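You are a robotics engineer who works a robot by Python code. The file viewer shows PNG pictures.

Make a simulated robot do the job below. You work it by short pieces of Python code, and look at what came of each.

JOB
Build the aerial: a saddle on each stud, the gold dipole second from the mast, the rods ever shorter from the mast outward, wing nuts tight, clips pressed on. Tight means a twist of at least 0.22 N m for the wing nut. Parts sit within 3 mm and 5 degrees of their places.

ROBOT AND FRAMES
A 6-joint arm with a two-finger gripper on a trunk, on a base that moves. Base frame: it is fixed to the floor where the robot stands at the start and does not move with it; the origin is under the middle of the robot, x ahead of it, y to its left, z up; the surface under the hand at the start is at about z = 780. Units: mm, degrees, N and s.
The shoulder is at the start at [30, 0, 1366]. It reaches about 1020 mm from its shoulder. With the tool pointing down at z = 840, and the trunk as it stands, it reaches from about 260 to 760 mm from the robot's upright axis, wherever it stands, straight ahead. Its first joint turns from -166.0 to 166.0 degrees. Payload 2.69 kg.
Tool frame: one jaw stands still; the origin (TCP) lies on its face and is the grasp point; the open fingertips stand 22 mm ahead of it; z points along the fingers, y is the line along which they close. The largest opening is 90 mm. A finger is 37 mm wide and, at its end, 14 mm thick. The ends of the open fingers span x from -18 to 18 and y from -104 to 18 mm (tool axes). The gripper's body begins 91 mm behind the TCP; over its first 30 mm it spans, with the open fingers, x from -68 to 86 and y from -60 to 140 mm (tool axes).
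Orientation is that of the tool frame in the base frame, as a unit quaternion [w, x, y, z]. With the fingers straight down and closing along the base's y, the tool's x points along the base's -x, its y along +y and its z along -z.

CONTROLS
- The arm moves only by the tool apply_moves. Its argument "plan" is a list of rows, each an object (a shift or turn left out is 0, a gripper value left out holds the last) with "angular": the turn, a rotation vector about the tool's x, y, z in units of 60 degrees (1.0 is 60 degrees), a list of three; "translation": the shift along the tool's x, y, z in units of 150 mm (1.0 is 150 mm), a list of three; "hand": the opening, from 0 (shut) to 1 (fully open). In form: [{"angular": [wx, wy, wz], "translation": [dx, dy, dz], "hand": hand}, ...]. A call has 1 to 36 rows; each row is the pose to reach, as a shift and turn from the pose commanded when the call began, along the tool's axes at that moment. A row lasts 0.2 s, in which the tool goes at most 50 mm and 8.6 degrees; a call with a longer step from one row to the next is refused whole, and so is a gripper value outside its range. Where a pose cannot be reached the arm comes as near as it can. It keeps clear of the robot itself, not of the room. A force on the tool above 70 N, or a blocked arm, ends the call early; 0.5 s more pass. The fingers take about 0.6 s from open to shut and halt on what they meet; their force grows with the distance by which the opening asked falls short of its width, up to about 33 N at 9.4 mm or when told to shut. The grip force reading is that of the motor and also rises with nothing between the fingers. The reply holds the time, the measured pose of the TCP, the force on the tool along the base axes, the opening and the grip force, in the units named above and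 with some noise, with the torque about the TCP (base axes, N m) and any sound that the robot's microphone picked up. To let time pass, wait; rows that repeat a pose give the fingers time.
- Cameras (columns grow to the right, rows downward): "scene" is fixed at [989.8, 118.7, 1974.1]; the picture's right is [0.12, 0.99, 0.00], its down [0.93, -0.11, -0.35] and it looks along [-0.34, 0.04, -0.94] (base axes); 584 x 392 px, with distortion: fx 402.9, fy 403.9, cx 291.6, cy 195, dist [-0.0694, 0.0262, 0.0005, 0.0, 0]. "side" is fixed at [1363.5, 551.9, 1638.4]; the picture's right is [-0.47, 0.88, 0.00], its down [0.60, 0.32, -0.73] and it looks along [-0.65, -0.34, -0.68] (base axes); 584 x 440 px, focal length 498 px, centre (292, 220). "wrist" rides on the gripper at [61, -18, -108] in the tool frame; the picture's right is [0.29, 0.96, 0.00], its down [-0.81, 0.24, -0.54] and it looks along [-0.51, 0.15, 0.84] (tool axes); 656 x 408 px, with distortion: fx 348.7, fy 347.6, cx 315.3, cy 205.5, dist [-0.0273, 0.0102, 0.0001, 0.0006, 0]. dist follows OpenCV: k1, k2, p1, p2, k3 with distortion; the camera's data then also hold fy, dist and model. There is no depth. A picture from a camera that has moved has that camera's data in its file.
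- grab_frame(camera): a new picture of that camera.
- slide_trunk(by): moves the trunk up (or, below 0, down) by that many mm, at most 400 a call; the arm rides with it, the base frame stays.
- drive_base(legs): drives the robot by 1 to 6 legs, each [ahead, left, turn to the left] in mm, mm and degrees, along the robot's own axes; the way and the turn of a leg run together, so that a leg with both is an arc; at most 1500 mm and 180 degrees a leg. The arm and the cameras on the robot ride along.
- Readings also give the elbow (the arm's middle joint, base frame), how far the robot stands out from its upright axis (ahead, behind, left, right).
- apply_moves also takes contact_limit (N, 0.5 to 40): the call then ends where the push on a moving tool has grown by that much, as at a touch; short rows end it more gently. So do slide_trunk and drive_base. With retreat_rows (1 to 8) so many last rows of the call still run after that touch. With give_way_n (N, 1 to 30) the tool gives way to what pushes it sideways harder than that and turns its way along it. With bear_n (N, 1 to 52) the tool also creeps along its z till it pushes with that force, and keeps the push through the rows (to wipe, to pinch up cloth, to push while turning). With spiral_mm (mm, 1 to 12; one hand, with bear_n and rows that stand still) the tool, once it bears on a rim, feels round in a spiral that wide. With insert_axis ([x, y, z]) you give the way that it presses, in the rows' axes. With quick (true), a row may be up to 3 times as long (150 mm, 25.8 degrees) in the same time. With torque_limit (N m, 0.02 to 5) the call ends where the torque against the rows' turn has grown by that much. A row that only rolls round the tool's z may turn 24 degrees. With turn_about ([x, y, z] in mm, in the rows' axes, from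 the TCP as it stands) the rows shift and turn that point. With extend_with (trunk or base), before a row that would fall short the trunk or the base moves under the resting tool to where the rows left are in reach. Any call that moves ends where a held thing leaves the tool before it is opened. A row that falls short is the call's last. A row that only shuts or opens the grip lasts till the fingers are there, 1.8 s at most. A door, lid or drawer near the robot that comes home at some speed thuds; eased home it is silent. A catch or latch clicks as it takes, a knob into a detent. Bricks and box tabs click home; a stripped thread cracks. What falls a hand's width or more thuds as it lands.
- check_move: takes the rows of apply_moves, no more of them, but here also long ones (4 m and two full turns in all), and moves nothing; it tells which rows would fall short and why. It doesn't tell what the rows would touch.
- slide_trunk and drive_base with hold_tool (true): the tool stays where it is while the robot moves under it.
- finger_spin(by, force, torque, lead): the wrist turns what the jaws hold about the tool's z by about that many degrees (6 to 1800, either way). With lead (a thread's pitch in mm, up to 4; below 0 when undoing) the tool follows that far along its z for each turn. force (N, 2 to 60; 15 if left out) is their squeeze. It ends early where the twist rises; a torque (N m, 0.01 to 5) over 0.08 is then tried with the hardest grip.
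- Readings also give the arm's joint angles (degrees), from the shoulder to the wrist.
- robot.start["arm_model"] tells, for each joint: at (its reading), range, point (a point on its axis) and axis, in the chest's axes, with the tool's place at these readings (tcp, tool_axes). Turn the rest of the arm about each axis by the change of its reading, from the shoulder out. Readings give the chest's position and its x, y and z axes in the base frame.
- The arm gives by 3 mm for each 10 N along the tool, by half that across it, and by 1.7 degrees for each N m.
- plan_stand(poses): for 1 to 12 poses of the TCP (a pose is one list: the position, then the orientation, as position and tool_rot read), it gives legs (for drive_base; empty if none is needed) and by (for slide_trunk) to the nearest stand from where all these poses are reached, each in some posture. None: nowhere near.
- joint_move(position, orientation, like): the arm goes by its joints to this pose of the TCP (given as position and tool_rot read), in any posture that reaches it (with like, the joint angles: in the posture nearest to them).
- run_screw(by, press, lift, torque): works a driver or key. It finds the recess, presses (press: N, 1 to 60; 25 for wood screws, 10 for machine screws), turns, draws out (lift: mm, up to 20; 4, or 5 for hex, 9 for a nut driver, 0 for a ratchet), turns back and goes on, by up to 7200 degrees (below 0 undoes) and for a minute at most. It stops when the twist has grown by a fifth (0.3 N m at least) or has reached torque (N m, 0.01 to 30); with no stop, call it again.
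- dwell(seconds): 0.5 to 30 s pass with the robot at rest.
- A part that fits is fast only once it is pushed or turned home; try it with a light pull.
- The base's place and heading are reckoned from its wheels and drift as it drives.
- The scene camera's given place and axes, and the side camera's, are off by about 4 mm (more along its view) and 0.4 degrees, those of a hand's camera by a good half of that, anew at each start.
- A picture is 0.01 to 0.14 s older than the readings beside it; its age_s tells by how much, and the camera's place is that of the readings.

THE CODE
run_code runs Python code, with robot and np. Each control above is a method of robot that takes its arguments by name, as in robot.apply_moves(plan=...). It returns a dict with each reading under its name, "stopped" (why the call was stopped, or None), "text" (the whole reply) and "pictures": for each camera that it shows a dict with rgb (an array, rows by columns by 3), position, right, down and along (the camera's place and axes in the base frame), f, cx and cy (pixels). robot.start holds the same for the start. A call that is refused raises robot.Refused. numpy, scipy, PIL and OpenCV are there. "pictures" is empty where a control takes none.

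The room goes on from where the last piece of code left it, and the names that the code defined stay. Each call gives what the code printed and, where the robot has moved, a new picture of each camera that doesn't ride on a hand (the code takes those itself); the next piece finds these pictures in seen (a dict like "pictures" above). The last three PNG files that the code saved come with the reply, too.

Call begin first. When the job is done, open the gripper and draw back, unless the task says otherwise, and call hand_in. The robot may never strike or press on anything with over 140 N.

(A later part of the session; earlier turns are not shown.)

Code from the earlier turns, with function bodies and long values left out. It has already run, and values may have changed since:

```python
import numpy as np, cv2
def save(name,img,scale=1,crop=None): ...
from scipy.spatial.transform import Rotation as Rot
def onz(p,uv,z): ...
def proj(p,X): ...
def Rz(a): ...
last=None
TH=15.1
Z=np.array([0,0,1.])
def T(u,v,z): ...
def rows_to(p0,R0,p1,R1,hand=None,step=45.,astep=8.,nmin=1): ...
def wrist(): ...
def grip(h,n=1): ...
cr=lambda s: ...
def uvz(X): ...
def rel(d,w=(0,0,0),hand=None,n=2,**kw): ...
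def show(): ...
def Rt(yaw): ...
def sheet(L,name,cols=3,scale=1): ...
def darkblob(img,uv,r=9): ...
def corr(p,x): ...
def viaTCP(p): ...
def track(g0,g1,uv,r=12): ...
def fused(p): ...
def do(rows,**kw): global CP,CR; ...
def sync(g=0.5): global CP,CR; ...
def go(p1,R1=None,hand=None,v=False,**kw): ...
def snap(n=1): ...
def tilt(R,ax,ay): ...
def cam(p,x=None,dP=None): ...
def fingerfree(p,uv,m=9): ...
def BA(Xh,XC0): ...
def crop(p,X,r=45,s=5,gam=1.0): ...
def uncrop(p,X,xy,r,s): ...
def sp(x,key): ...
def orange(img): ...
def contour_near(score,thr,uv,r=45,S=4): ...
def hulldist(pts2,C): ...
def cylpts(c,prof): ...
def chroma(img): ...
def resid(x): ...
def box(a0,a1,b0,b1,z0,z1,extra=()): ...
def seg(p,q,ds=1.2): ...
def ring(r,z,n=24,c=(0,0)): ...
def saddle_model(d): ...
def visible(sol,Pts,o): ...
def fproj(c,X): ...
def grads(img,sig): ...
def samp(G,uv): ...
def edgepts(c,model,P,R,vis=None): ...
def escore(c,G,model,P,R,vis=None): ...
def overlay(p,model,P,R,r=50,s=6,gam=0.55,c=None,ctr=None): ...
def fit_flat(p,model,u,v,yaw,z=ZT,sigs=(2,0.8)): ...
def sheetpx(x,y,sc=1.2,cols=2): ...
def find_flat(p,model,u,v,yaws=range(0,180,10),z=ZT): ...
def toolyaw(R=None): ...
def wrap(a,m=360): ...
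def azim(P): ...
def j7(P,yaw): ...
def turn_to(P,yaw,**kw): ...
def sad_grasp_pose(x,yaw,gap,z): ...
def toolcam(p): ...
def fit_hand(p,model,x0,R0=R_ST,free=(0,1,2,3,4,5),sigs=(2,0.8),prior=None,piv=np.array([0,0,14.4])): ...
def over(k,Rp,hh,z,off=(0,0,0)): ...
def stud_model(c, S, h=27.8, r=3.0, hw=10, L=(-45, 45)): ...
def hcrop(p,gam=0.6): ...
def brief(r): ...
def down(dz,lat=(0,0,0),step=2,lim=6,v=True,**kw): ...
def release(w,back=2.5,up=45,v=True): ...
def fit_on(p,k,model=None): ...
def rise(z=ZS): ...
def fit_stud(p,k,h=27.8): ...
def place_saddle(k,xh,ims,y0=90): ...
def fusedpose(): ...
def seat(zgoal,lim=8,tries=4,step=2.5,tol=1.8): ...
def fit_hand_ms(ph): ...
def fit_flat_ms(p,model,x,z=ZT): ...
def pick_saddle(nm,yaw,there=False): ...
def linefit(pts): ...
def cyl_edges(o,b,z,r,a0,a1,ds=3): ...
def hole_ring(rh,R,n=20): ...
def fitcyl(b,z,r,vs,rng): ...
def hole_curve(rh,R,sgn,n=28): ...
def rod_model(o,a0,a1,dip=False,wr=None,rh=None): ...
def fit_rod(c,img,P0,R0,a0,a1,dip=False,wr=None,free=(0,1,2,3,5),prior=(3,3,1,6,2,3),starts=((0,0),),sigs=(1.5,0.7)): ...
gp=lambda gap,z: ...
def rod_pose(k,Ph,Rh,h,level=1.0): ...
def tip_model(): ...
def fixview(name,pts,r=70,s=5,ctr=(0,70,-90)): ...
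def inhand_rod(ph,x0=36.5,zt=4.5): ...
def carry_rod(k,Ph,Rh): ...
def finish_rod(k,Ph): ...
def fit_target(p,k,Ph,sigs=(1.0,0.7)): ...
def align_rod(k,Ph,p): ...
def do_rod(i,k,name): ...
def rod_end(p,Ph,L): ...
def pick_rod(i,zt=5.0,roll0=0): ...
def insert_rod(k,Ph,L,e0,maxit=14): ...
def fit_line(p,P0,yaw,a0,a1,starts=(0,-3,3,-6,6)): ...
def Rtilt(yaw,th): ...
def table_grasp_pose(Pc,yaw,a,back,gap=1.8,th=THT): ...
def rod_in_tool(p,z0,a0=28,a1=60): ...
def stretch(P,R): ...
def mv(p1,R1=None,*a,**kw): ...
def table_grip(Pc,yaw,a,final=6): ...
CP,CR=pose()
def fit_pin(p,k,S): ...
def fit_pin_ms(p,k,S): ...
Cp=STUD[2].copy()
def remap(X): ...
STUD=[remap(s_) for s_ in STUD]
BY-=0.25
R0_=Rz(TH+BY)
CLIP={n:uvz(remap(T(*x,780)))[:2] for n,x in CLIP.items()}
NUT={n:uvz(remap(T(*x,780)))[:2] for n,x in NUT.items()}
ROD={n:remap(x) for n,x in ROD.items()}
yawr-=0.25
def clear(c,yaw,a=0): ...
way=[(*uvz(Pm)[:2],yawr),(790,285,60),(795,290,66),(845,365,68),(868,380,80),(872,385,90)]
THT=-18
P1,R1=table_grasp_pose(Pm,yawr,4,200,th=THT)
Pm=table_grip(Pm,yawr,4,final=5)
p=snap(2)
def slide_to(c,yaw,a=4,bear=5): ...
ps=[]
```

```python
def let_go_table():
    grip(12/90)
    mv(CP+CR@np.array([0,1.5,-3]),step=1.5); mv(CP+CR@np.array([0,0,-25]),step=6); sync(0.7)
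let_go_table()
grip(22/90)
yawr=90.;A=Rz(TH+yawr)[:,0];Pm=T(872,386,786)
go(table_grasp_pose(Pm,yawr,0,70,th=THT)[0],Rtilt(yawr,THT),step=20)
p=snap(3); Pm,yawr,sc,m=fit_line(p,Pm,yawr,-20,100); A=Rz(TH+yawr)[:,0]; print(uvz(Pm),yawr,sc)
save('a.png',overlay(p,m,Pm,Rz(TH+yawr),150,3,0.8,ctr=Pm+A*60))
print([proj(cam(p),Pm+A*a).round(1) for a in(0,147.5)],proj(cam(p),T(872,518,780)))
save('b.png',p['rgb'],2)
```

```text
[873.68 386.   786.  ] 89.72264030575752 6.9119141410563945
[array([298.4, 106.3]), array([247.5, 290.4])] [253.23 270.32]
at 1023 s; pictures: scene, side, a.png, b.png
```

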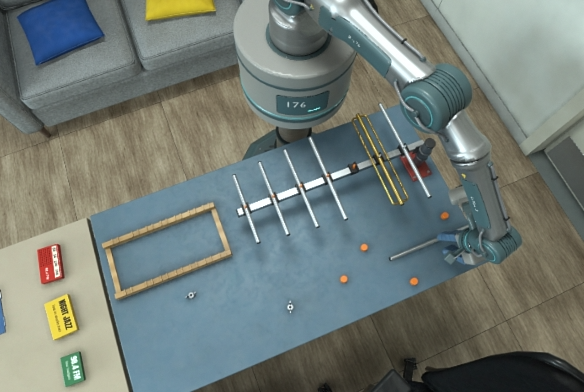

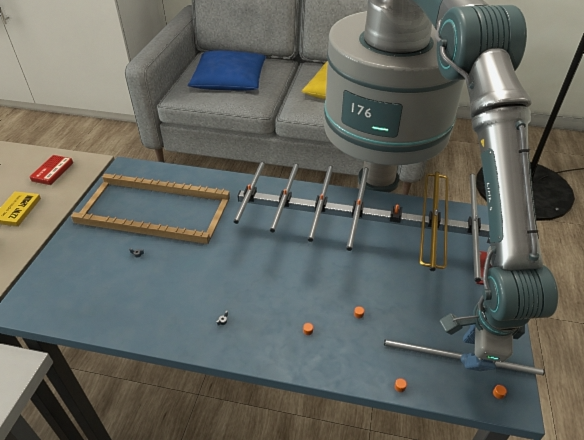

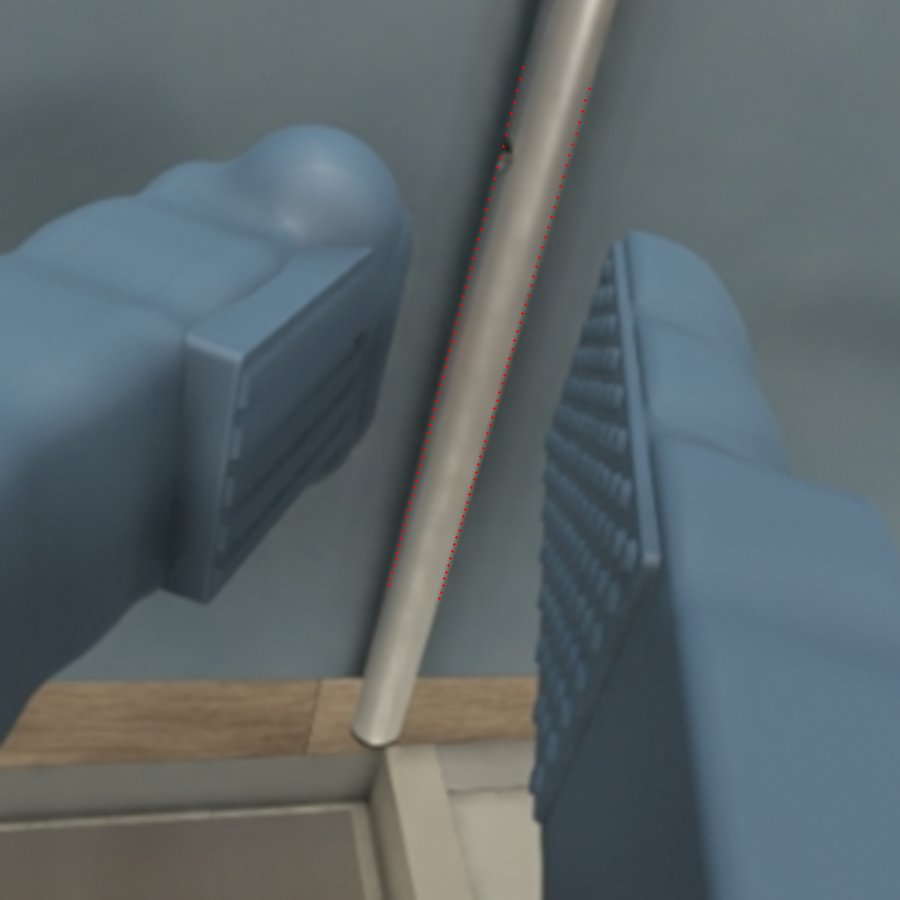

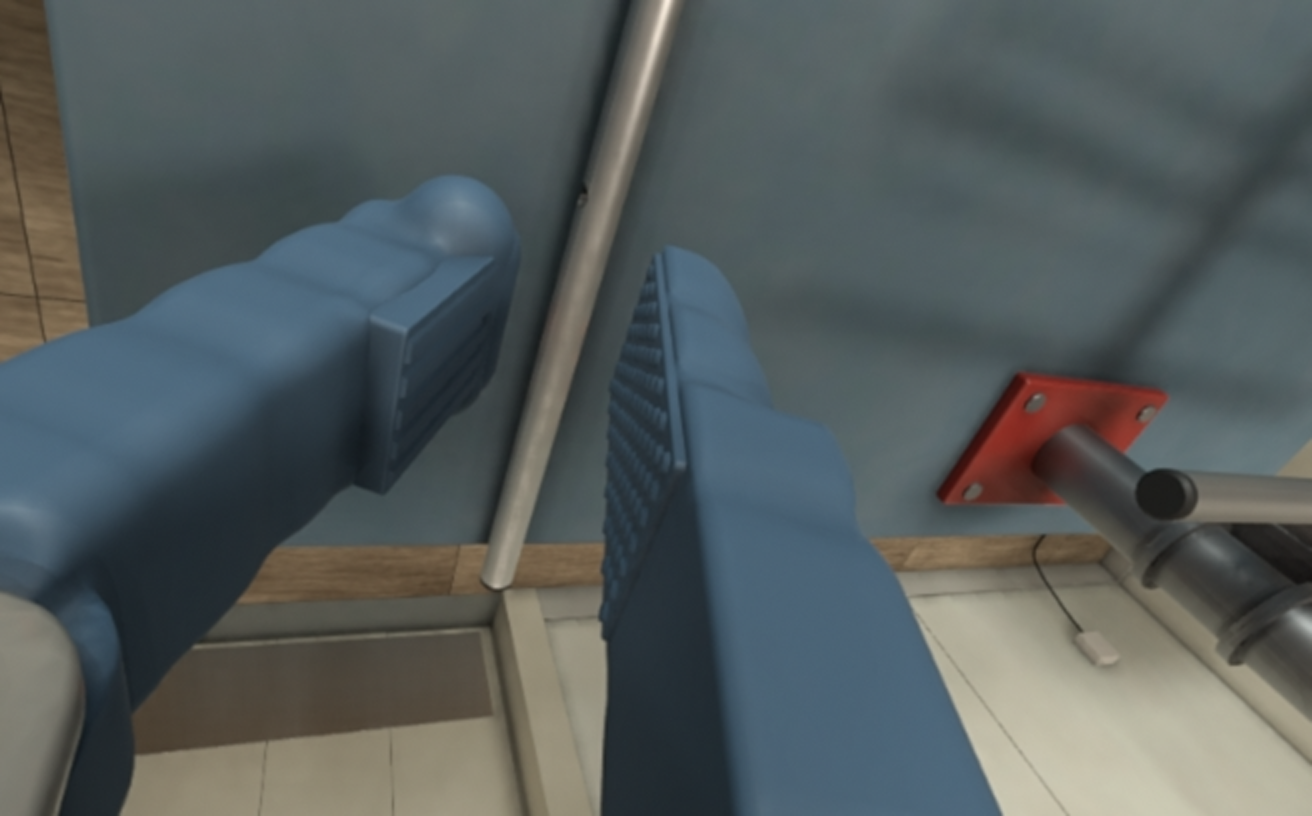

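```python
Pm=Pm-4*A
go(table_grasp_pose(Pm,yawr,-72,60,th=THT)[0],Rtilt(yawr,THT),step=20)
Pm=table_grip(Pm,yawr,-72,final=5)
ps=[]
for v in(424,466):
    ps.append(slide_to((873,v),90,a=-72))
    if last['stopped'] or last['width']<5.2: break
let_go_table()
grip(26/90)
go(CP+CR@np.array([0,0,-40]),step=20)
go(T(868,430,880),Rt(90),step=20,astep=5)
p=snap(3);ps.append(p)
Pm,yawr,sc,m=fit_line(p,T(873,466,786),90,-40,60); A=Rz(TH+yawr)[:,0]; print(uvz(Pm),yawr,sc)
print([proj(cam(p),Pm+A*a).round(1) for a in(0,147.5)],proj(cam(p),T(872,519,780)))
sheet(ps,'a.png',2);save('b.png',p['rgb'],2)
```

```text
line [875.57 269.99 786.  ] 89.73088138587772 5.823448978309843
t=1030.5 uvz=(876.3,311.2,811.4) Fuvz=(-0.8,0.4,-0.5) M=[-0.01, -0.02, 0.03] w=15.0 g=0.1 STOP:stopped in row 4: the force on the tool changed by as much as was aske
tip z 791.1 (array([-7.38, -0.06]), np.float64(5.388604616419366)) t=1031.1 uvz=(876.4,311.1,811.5) Fuvz=(-0.1,0.1,-0.0) M=[0.0, -0.04, 0.04] w=15.0 g=0.0
tip z 790.5 (array([-7.49, -0.02]), np.float64(5.389678375510904)) t=1034.5 uvz=(875.8,308.6,811.2) Fuvz=(-1.5,1.2,6.7) M=[0.03, 0.08, 0.02] w=10.8 g=0.1
tip z 790.6 (array([-7.45,  0.02]), np.float64(5.384644667608908)) t=1035.6 uvz=(876.0,308.4,811.1) Fuvz=(-1.7,1.5,7.1) M=[0.0, 0.08, -0.01] w=5.0 g=0.0
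t=1038.3 uvz=(873.4,349.2,802.2) Fuvz=(0.7,-1.5,3.5) M=[-0.03, 0.0, -0.01] w=0.8 g=0.6 | rod [-5.19  0.22] tip z 781.1 yaw 89.8
[869.77 466.   786.  ] 92.96530062314123 7.015178232550102
[array([293. , 159.1]), array([257.5, 312.1])] [271.61 218.77]
at 1047 s; pictures: scene, side, a.png, b.png
```

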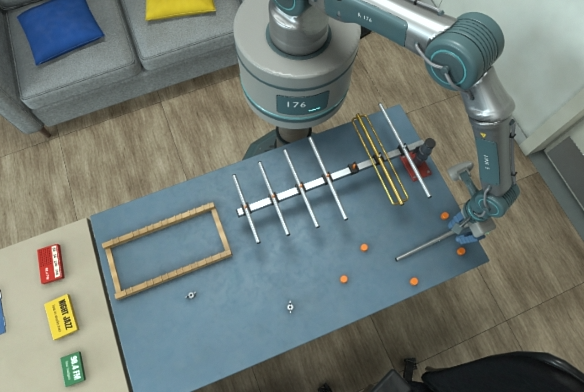

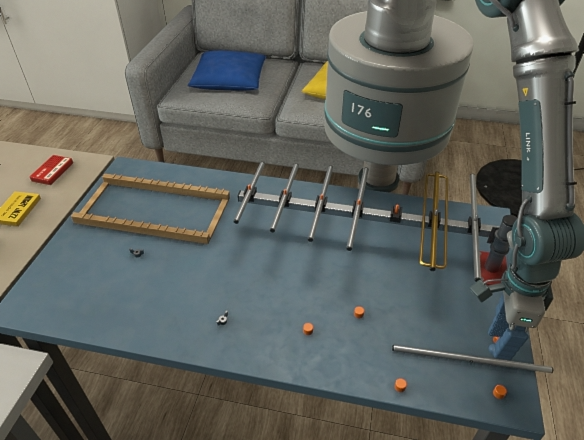

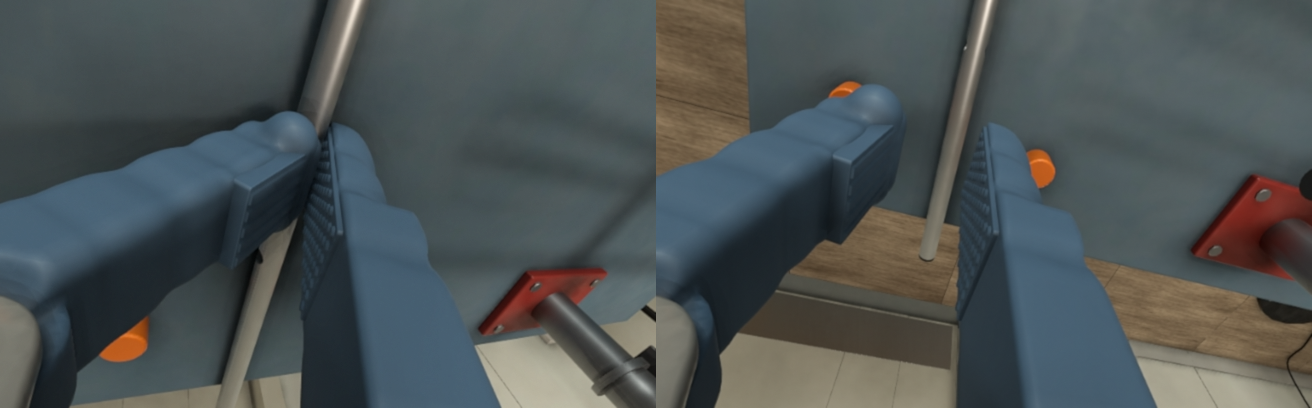

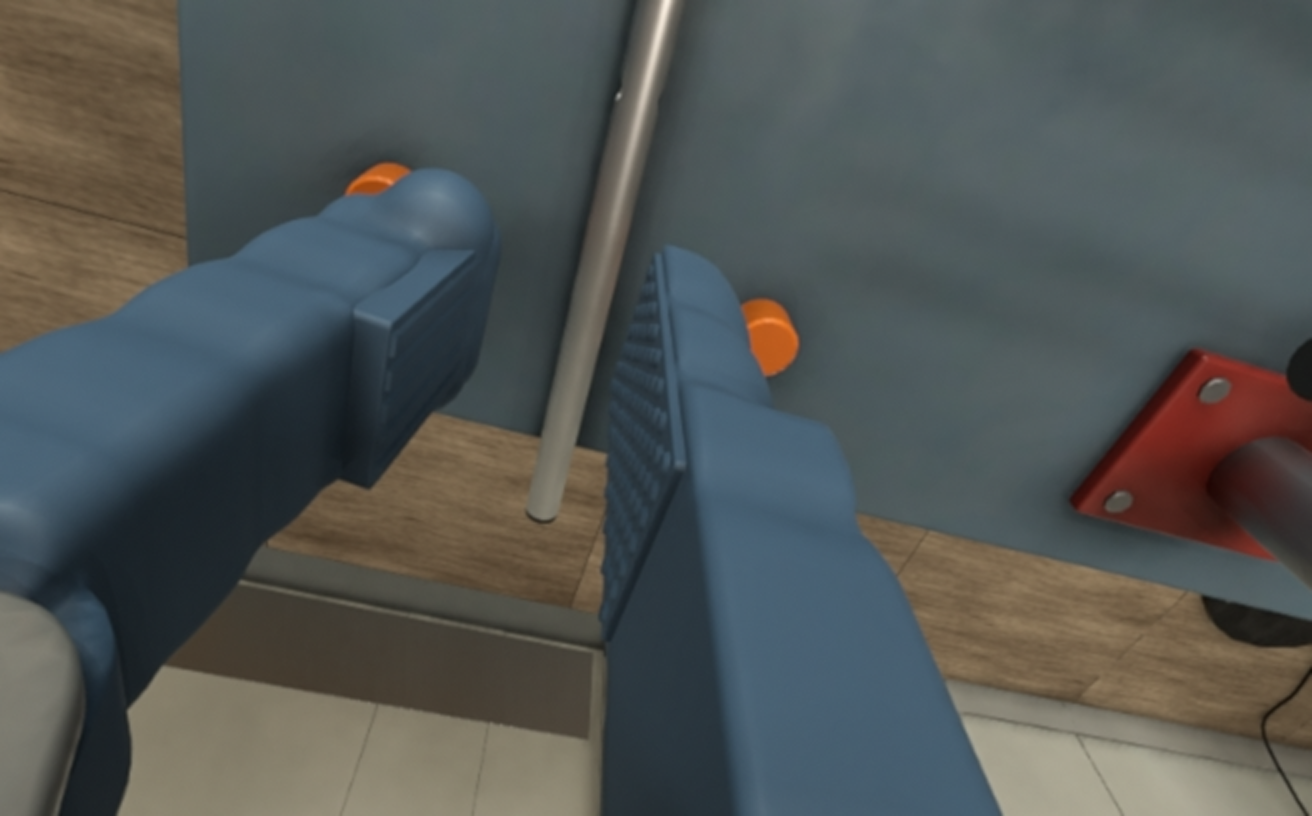

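```python
print(uvz(onz(cam(p),(319.5,47.5),786)),uvz(onz(cam(p),(270.5,256),786)))
Pm=Pm+A*((onz(cam(p),(319.5,47.5),786)-Pm)@A); print(uvz(Pm))
go(T(872,330,880),Rt(yawr),step=30); p=snap(3)
Pm,yawr,sc,m=fit_line(p,Pm,yawr,-110,-10); A=Rz(TH+yawr)[:,0]; print(uvz(Pm),yawr,sc)
ims=[overlay(p,m,Pm,Rz(TH+yawr),100,4,0.8,ctr=Pm-A*70)]
R1=Rtilt(yawr,THT)
go(table_grasp_pose(Pm,yawr,-75,50,gap=2.5,th=THT)[0],R1,step=20,astep=5,hand=17/90)
go(table_grasp_pose(Pm,yawr,-75,22,gap=2.5,th=THT)[0],R1,step=10)
p=snap(3)
m=([],cyl_edges(Rz(TH+yawr).T@(cam(p)['position']-Pm),0,0,5.9,-130,-60,2))
ims.append(overlay(p,m,Pm,Rz(TH+yawr),100,4,0.8,ctr=Pm-A*95))
sheet(ims,'a.png',2)
```

```text
[873.1  398.74 786.  ] [865.45 548.53 786.  ]
[873.26 398.75 786.  ]
[873.53 398.76 786.  ] 92.94375899191947 5.91507266803001
at 1053 s; pictures: scene, side, a.png
```

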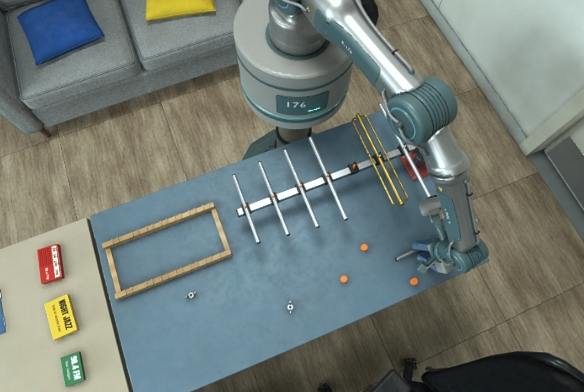

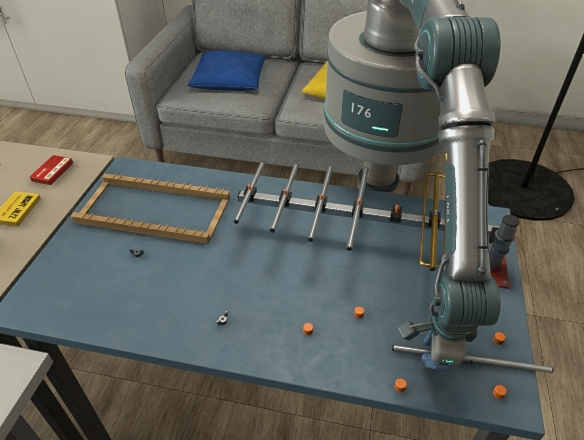

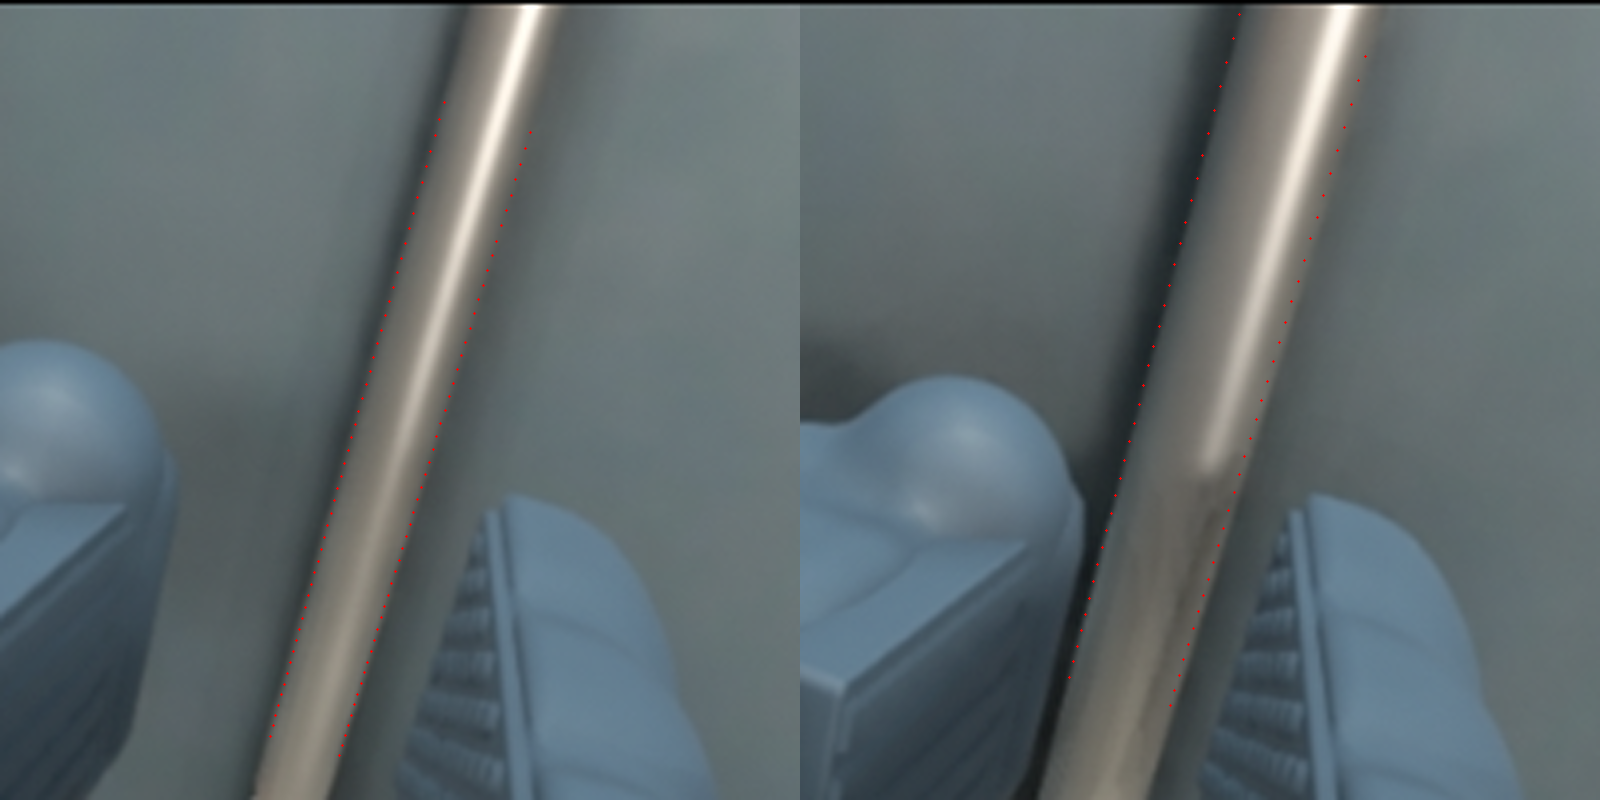

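```python
r=mv(table_grasp_pose(Pm,yawr,-75,-3,gap=2.3,th=THT)[0],R1,step=1.2,contact_limit=3)
p=snap(2); tz=(p['P']+p['R']@[0,0,22])[2]; print('tip z',tz.round(1),rod_in_tool(p,14),brief(last))
assert tz<784.5
r=grip(11/90)
r=down(5,step=0.7,lim=3,v=False); r=down(2,step=1,lim=14,v=False)
r=grip(5/90); p=snap(2); print('tip z',(p['P']+p['R']@[0,0,22])[2].round(1),rod_in_tool(p,12),brief(last))
assert last['width']>6.5
c0=uvz(p['P']+p['R']@np.array([0,-5.4,14])+A*75)[:2]; print(c0)
ps=[]
for d,yw in((34,92),(68,90.5)):
    ps.append(slide_to((c0[0]-0.03*d,c0[1]+d),yw,a=-75))
    if last['stopped'] or last['width']<5.2: break
let_go_table()
grip(26/90)
go(CP+CR@np.array([0,0,-40]),step=20)
go(T(866,480,880),Rt(90),step=20,astep=5)
p=snap(3);ps.append(p)
Pm,yawr,sc,m=fit_line(p,T(c0[0]-2,466,786),90.5,-20,120); A=Rz(TH+yawr)[:,0]; print(uvz(Pm),yawr,sc)
print([proj(cam(p),Pm+A*a).round(1) for a in(0,147.5)],proj(cam(p),T(872,519,780)))
sheet(ps,'a.png',2);save('b.png',p['rgb'],2)
```

```text
t=1057.8 uvz=(873.9,323.5,802.8) Fuvz=(0.7,-0.5,0.0) M=[0.03, -0.02, -0.02] w=16.7 g=0.1 STOP:stopped in row 21: the force on the tool changed by as much as was ask
tip z 781.6 (array([-10.27,  -0.92]), np.float64(5.090799769514632)) t=1058.3 uvz=(873.9,323.5,802.8) Fuvz=(0.4,0.0,0.2) M=[-0.03, -0.03, 0.02] w=16.7 g=0.1
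tip z 779.3 (array([-7.91, -0.35]), np.float64(5.148715500117668)) t=1062.5 uvz=(874.1,323.9,800.4) Fuvz=(-2.6,-0.1,7.3) M=[-0.08, 0.03, -0.04] w=6.8 g=20.9
[871.86 398.37]
t=1064.7 uvz=(872.1,356.1,801.2) Fuvz=(-0.8,-1.9,4.3) M=[-0.02, 0.05, 0.0] w=6.3 g=20.4 | rod [-7.62 -0.11] tip z 780.6 yaw 91.9
t=1067.3 uvz=(871.3,390.9,800.9) Fuvz=(0.1,-0.8,3.8) M=[0.04, 0.0, 0.06] w=6.3 g=20.3 | rod [-4.83  0.15] tip z 779.1 yaw 90.8
[871.78 466.02 786.  ] 90.66733405143023 5.435377675915719
[array([310.3,  78.1]), array([258.9, 268.5])] [287.03 157.04]
at 1076 s; pictures: scene, side, a.png, b.png
```

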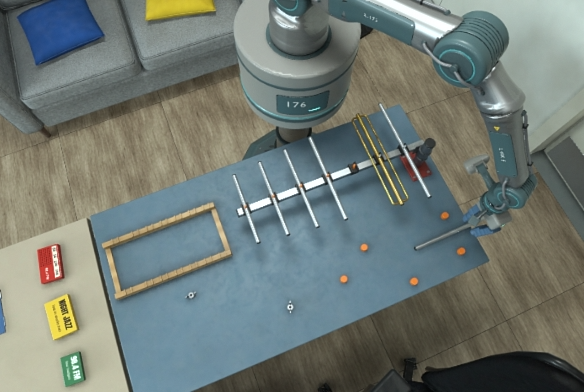

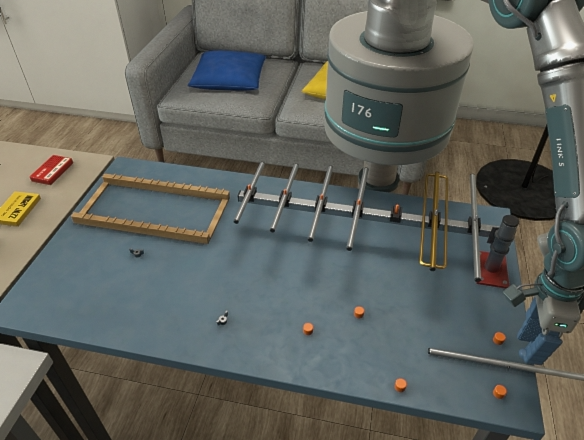

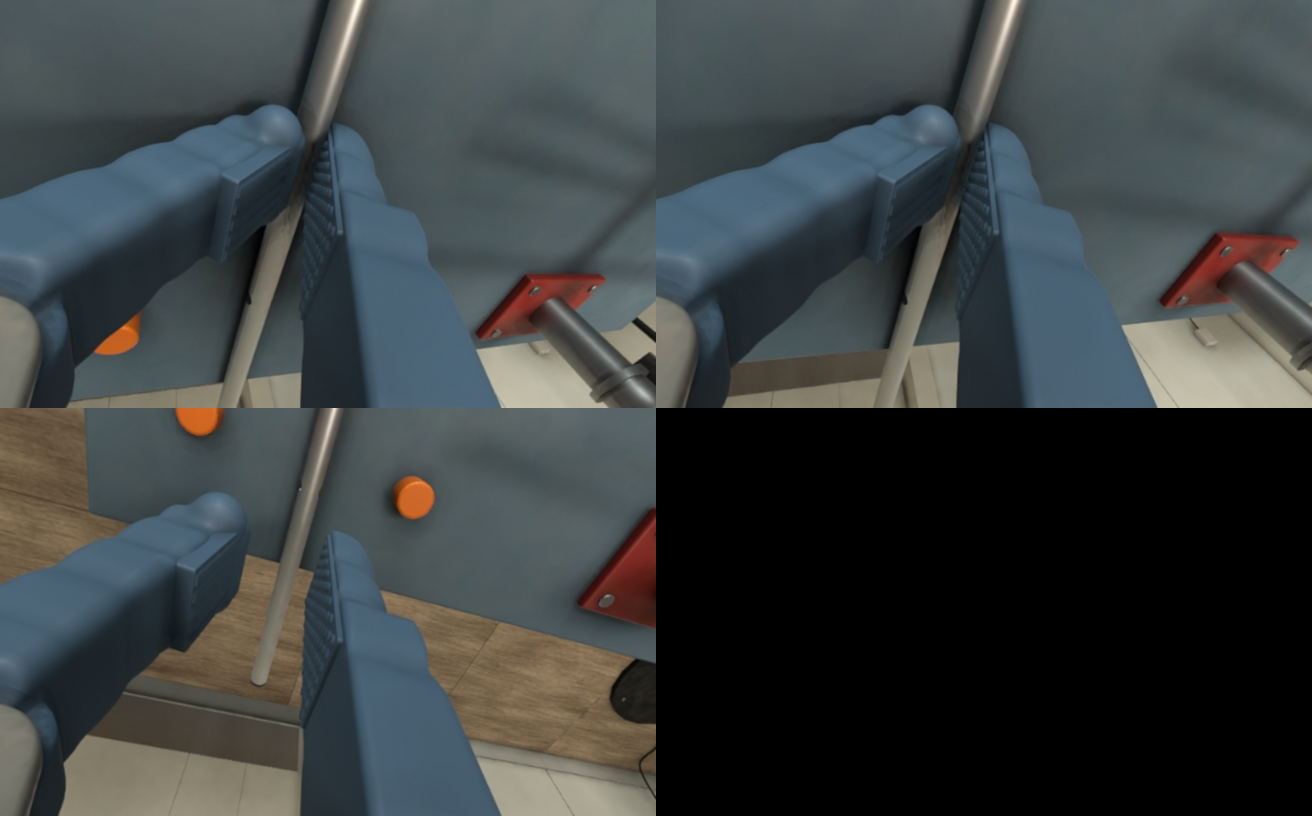

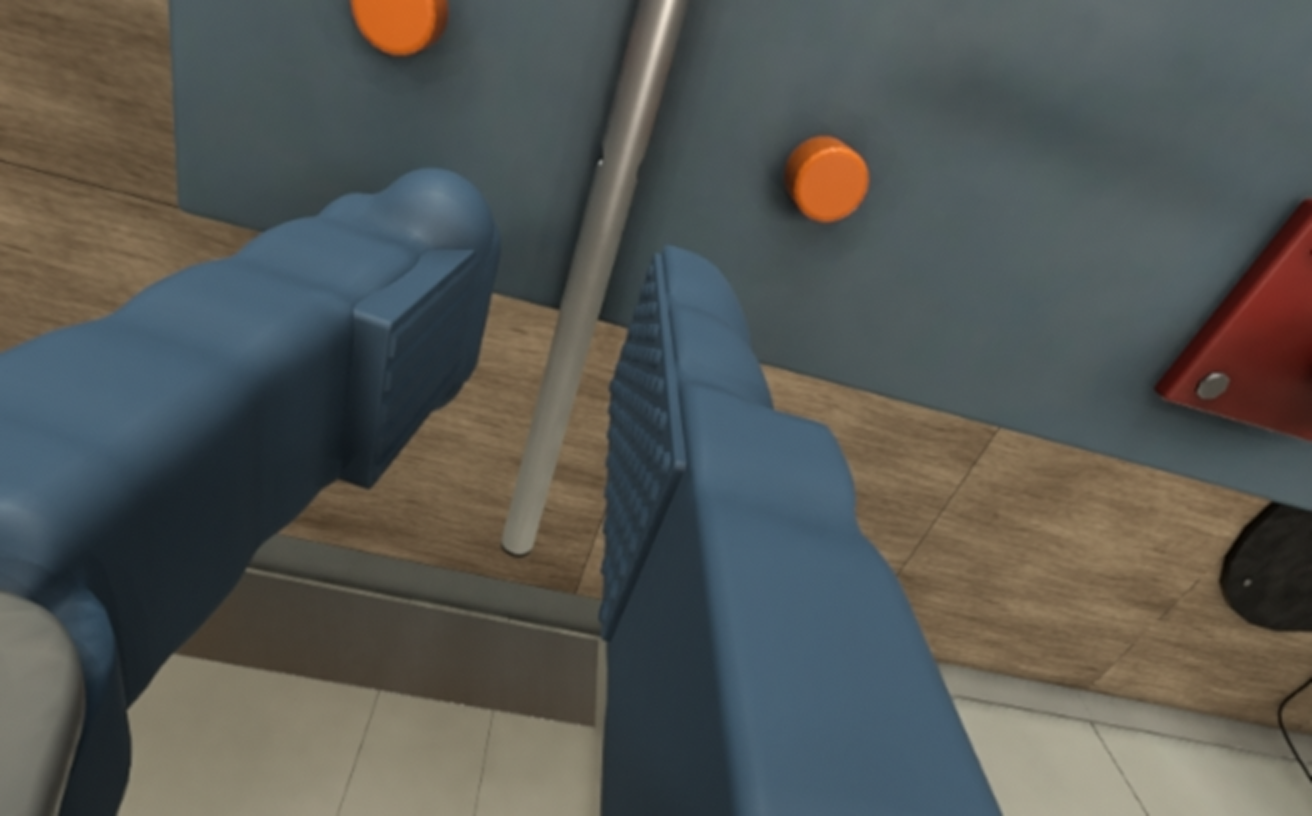

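```python
Pm=Pm+A*3
def side_pose(Pc,yaw,a,th,gap,back,zt=5.0):
    R=Rtilt(yaw,th); return Pc+Rz(TH+yaw)[:,0]*a-R@np.array([0,-6-gap,zt+back]),R
AG=75
P1,R1=side_pose(Pm,yawr,AG,20,4,70); print(stretch(P1,R1),robot.check_move(plan=rows_to(CP,CR,P1,R1))['text'])
go(P1,R1,step=20,astep=5,hand=24/90)
go(side_pose(Pm,yawr,AG,20,4,35)[0],R1,step=10)
p=snap(3)
Pm2,yaw2,sc,m=fit_line(p,Pm+A*100,yawr,-45,40,starts=(0,-1.5,1.5)); print(uvz(Pm2),uvz(Pm+A*100),yaw2,sc)
m2=([],np.vstack([m[1],seg((-50.5,-30,-6),(-50.5,30,-6),3)]))
save('a.png',overlay(p,m2,Pm2,Rz(TH+yaw2),130,4,0.8,ctr=Pm2-A*20));save('b.png',p['rgb'],1.5)
```

```text
640.6927786358726 every row is in reach
[870.71 569.01 786.  ] [870.58 569.01 786.  ] 90.37185390740633 3.9215018246318607
at 1080 s; pictures: scene, side, a.png, b.png
```

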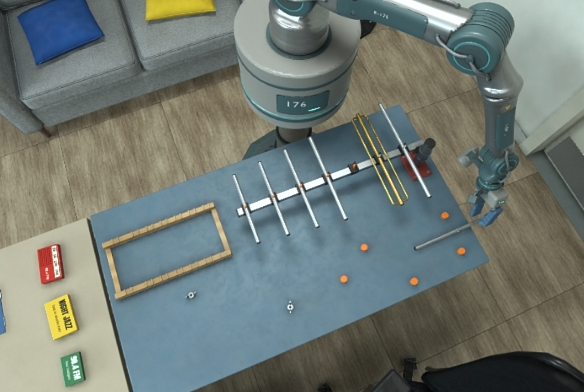

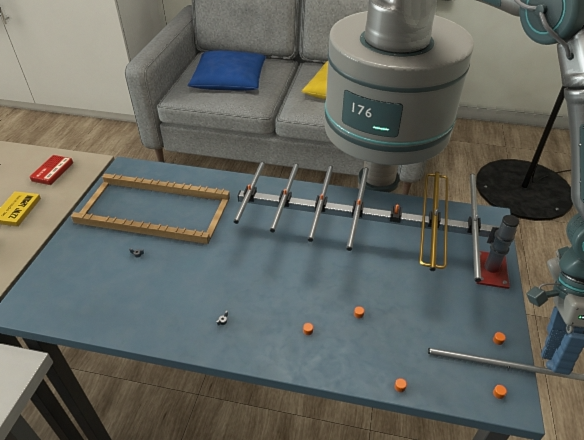

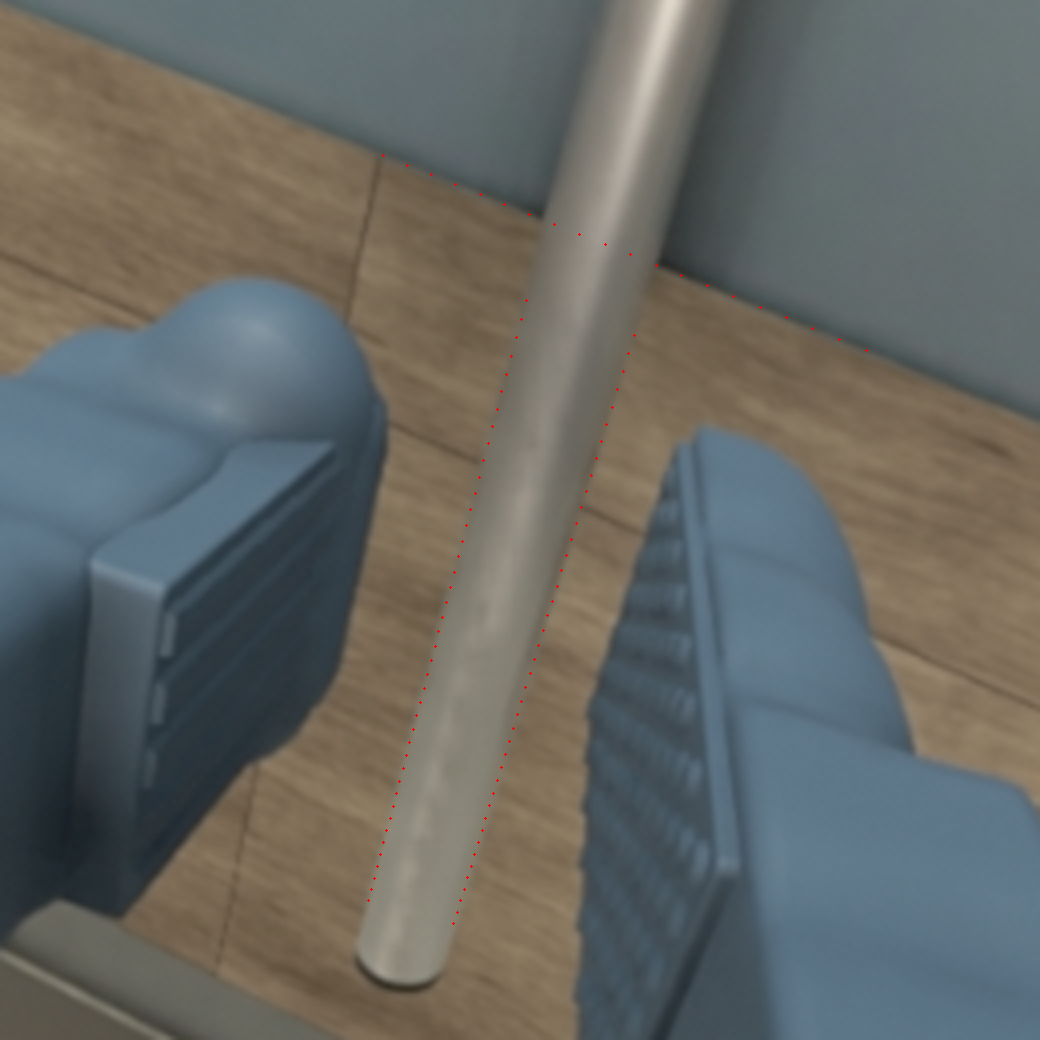

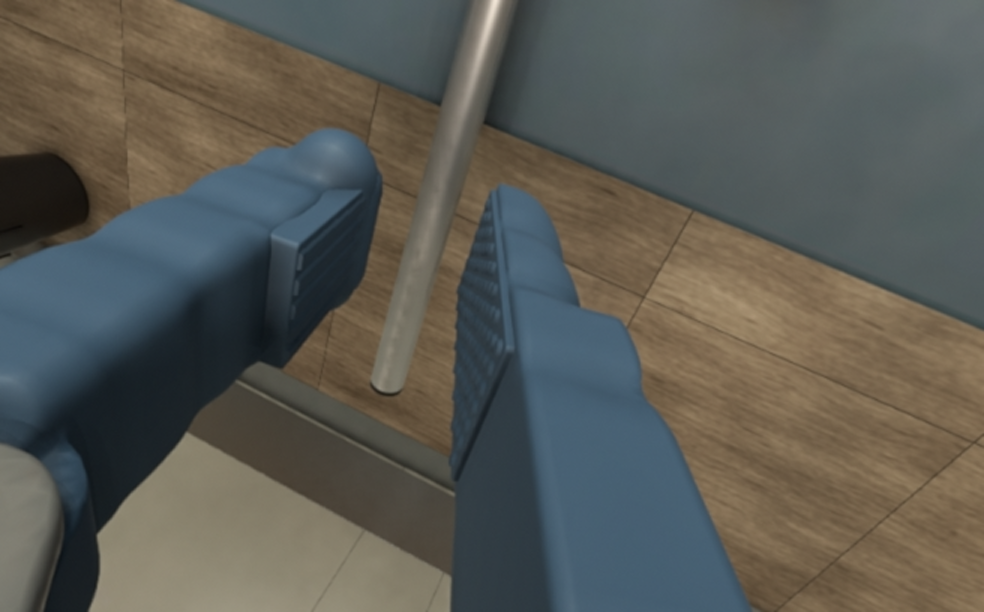

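```python
r=mv(side_pose(Pm,yawr,AG,20,4,0,4.3)[0],R1,step=3,contact_limit=3,v=True)
assert not r['stopped']
p=snap(3); y,sc=rod_in_tool(p,4.3,22,55); print(y,sc,p['R'].T@(Pm+A*AG-p['P']))
assert -12.5<y[0]<-7.5
mv(CP+CR@np.array([0,y[0]+5.9,0]),step=1.5)
p=snap(2); print(rod_in_tool(p,4.3,22,55),p['R'].T@(Pm+A*AG-p['P']))
for w in (16,12.5,0): r=grip(w/90)
p=snap(2); Pe=np.array([AG,-4.8,4.3]); print(brief(last),'end',rod_end(p,Pe,295)); ims=[p['rgb'][:330,170:450]]
if 9.6<last['width']<11.6:
    r=mv(CP+Z*5,step=1.5,v=True)
    for i in range(3):
        robot.dwell(seconds=1); p=snap(2); print(brief(last),'end',rod_end(p,Pe,295))
    ims.append(p['rgb'][:330,170:450])
sheet(ims,'a.png',2,2.2)
```

```text
t=1083.1 uvz=(858.3,544.3,785.8) Fuvz=(-0.5,0.0,-0.1) M=[-0.01, 0.02, -0.01] w=24.7 g=0.0
[-9.36  0.15] 4.837462223547162 [  0.22 -11.39   4.05]
(array([-5.47, -0.05]), np.float64(4.8570257334152185)) [-0.12 -6.44  3.12]
t=1087.6 uvz=(863.4,544.5,788.6) Fuvz=(0.5,0.2,0.9) M=[-0.16, -0.02, 0.0] w=10.4 g=33.3 end -73.0
t=1088.9 uvz=(862.9,543.4,791.2) Fuvz=(-0.5,0.7,-0.4) M=[0.03, 0.02, -0.01] w=10.4 g=33.1
t=1090.4 uvz=(863.0,543.3,791.2) Fuvz=(0.0,-0.0,-0.1) M=[0.02, 0.02, 0.0] w=10.4 g=33.3 end -73.0
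t=1091.9 uvz=(863.0,543.3,791.2) Fuvz=(0.0,-0.1,-0.6) M=[0.01, 0.03, 0.01] w=10.4 g=32.6 end -73.0
t=1093.4 uvz=(863.0,543.3,791.2) Fuvz=(0.0,0.1,-0.5) M=[0.03, 0.0, 0.03] w=10.4 g=33.6 end -73.0
at 1093 s; pictures: scene, side, a.png
```

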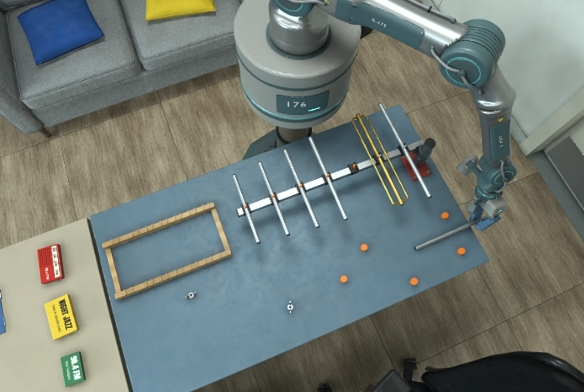

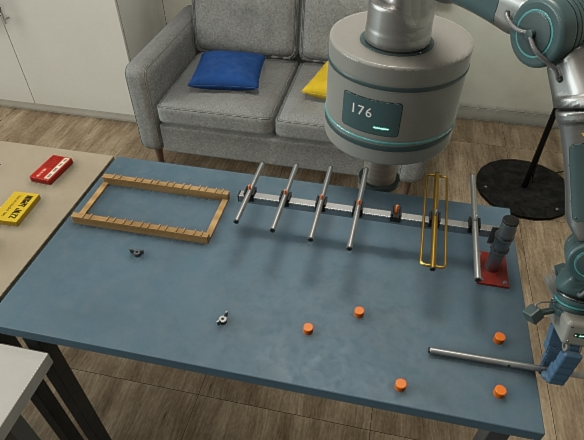

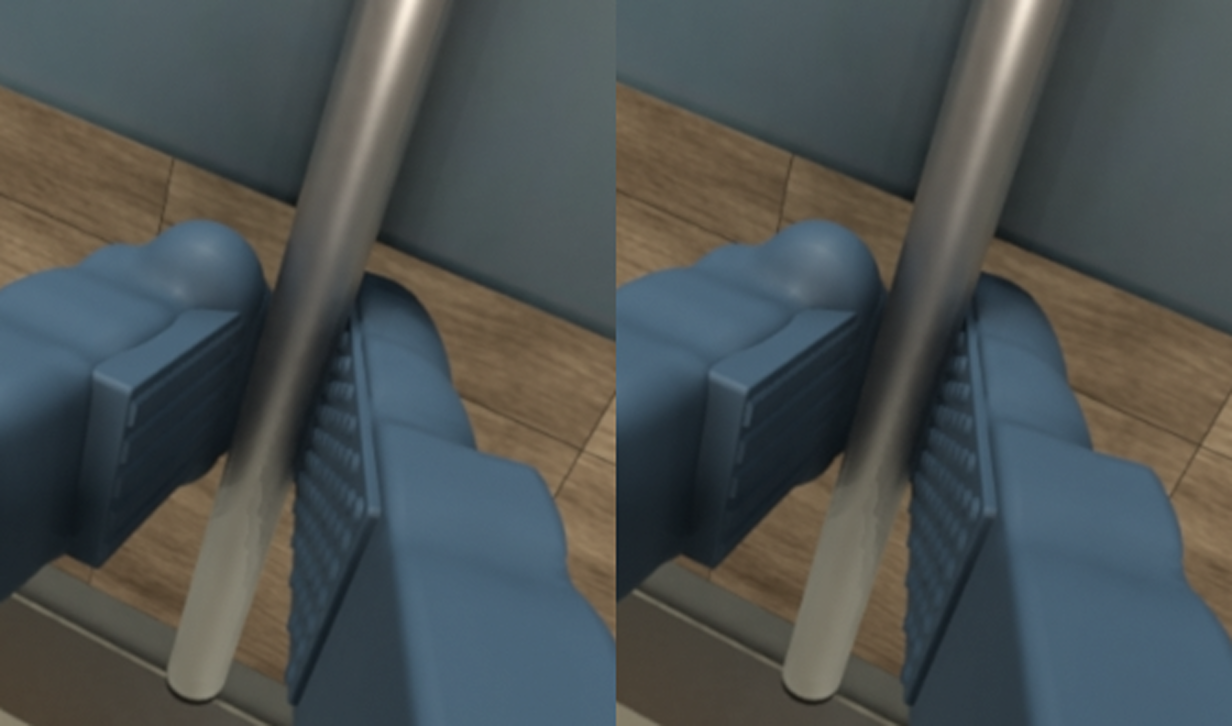

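```python
mv(CP+Z*45,step=8); 
Pr=CP+CR@np.array([0,-5,4])
R1=Rt(90); mv(Pr-R1@np.array([0,-5,4]),R1,step=10,astep=4); sync(0.6)
def chk():
    p=snap(1); e=rod_end(p,Pe,295); print(brief(last),'end',e); assert abs(e+73)<6 and last['width']>9.5; return p
chk()
mv(T(862,300,840),step=20);chk()
mv(T(850,0,840),step=25); mv(T(790,-200,840),step=20); mv(T(730,-300,840),step=20); chk()
go(T(700,-330,842),Rt(45),step=15,astep=4)
slot=ROD[3].copy(); print(uvz(slot))
def rack_pose(Pc,a,th,h,rt=np.array([0,-4.8,4.3])):
    R=Rtilt(BY,th); return Pc+R0_[:,0]*a+Z*h-R@rt,R
go(*rack_pose(slot,43,0,28),step=15,astep=4)
go(*rack_pose(slot,43,-25,14),step=10,astep=4)
p=chk()
m=([],np.vstack([seg((72,s*8,-2.5),(88,s*8,-2.5),1) for s in(1,-1)]+[seg((72,-30,-5),(72,30,-5),2)]))
save('a.png',overlay(p,m,slot,R0_,70,6,0.8,ctr=slot+R0_[:,0]*80));save('b.png',p['rgb'],1.5)
```

```text
t=1097.4 uvz=(863.0,544.9,838.5) Fuvz=(-0.2,0.2,-0.3) M=[0.01, 0.0, -0.03] w=10.4 g=32.6 end -73.0
t=1101.7 uvz=(860.2,299.9,837.9) Fuvz=(0.2,-0.1,-0.7) M=[0.02, -0.03, 0.02] w=10.4 g=32.5 end -73.0
t=1111.0 uvz=(728.0,-302.6,837.4) Fuvz=(-0.3,0.0,-0.6) M=[-0.02, 0.0, 0.0] w=10.4 g=32.8 end -73.0
[ 598.53 -361.3   811.38]
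t=1120.8 uvz=(640.5,-357.9,830.5) Fuvz=(0.1,0.0,-0.6) M=[0.01, -0.01, 0.0] w=10.4 g=33.1 end -73.0
at 1121 s; pictures: scene, side, a.png, b.png
```

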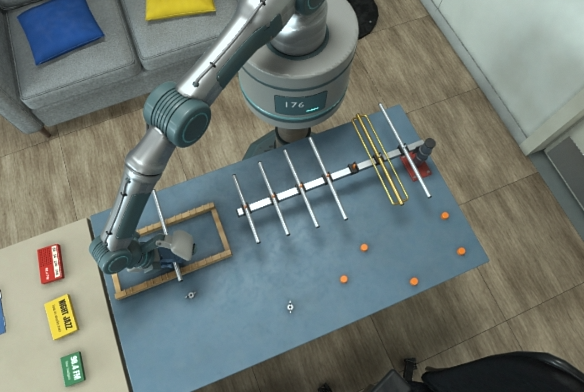

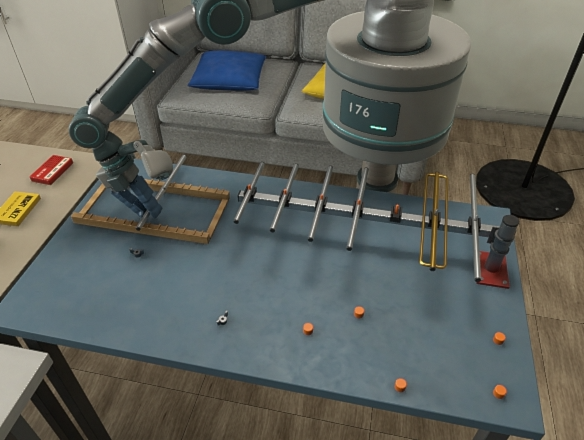

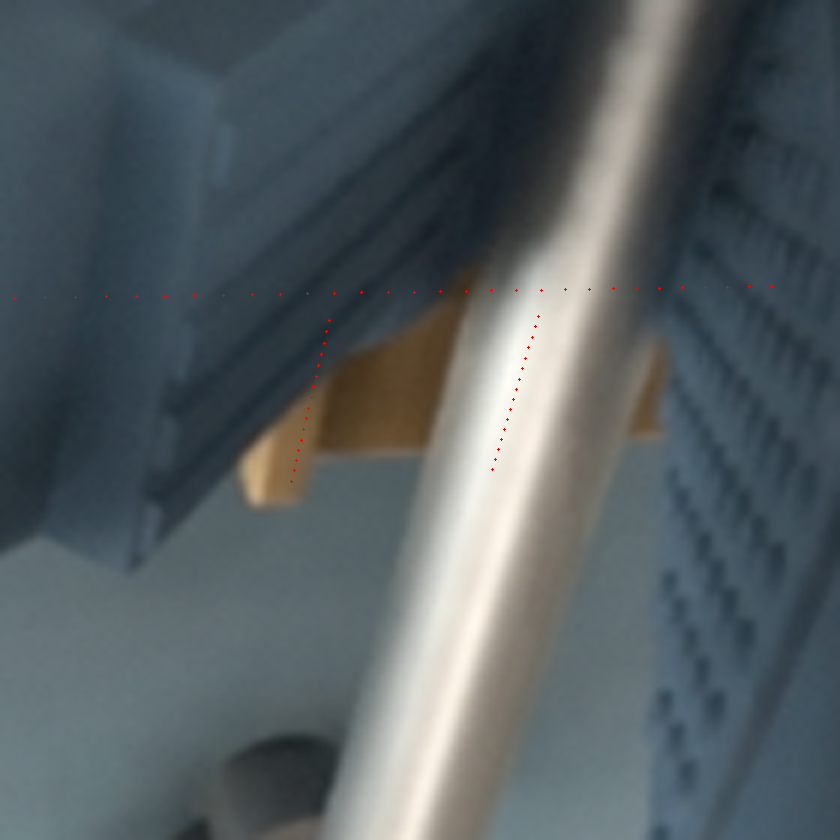

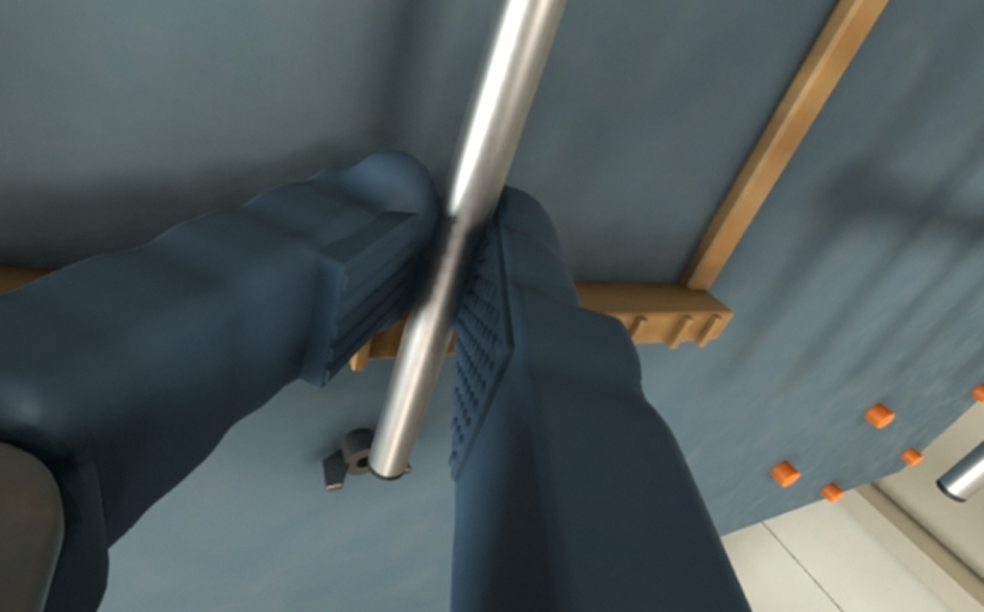

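```python
r=down(18,step=1,lim=2.5)
p=snap(2); Pr=p['P']+p['R']@np.array([0,-4.8,4.3]); print(uvz(Pr),'end',rod_end(p,Pe,295),brief(last))
assert Pr[2]<814.5
def let_go_rack():
    grip(17/90); mv(CP+CR@np.array([0,2,0]),step=1); mv(CP+CR@np.array([0,0,-35]),step=6); sync(0.7)
let_go_rack()
Pc=slot+R0_[:,0]*(43-AG)
go(*rack_pose(Pc,35,0,45,np.array([0,-10,4])),step=15,astep=5,hand=24/90)
p=snap(3)
res=[]
for roll in(-60,-45,-30,30,45,60):
    x,sc,P,R,m=fit_rod(cam(p),p['rgb'],Pc,R0_@Rot.from_rotvec([roll,0,0],degrees=True).as_matrix(),-14,16,free=(0,1,3,5),starts=((0,0),(3,0),(-3,0)),prior=(6,4,1,15,2,3))
    res.append((sc,roll+x[3],P,R,m,x))
sc,roll,P,R,m,x=max(res,key=lambda t:t[0]); print(sc,roll,x,uvz(P))
save('a.png',overlay(p,m,P,R,50,8,0.8,ctr=P))
```

```text
t=1124.7 uvz=(640.1,-359.6,816.9) Fuvz=(1.3,0.1,0.2) M=[-0.02, -0.04, 0.02] w=10.4 g=33.1 STOP:stopped in row 17: the force on the tool changed by as much as was ask
[ 641.02 -361.59  810.65] end -73.0 t=1125.2 uvz=(640.1,-359.4,816.9) Fuvz=(0.1,-0.4,0.7) M=[0.01, -0.04, 0.0] w=10.4 g=33.0
7.619468650356708 89.53123668706657 [ 6.8  -3.58  0.   29.53  0.    0.83] [ 573.34 -363.15  808.28]
at 1130 s; pictures: scene, side, a.png
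```

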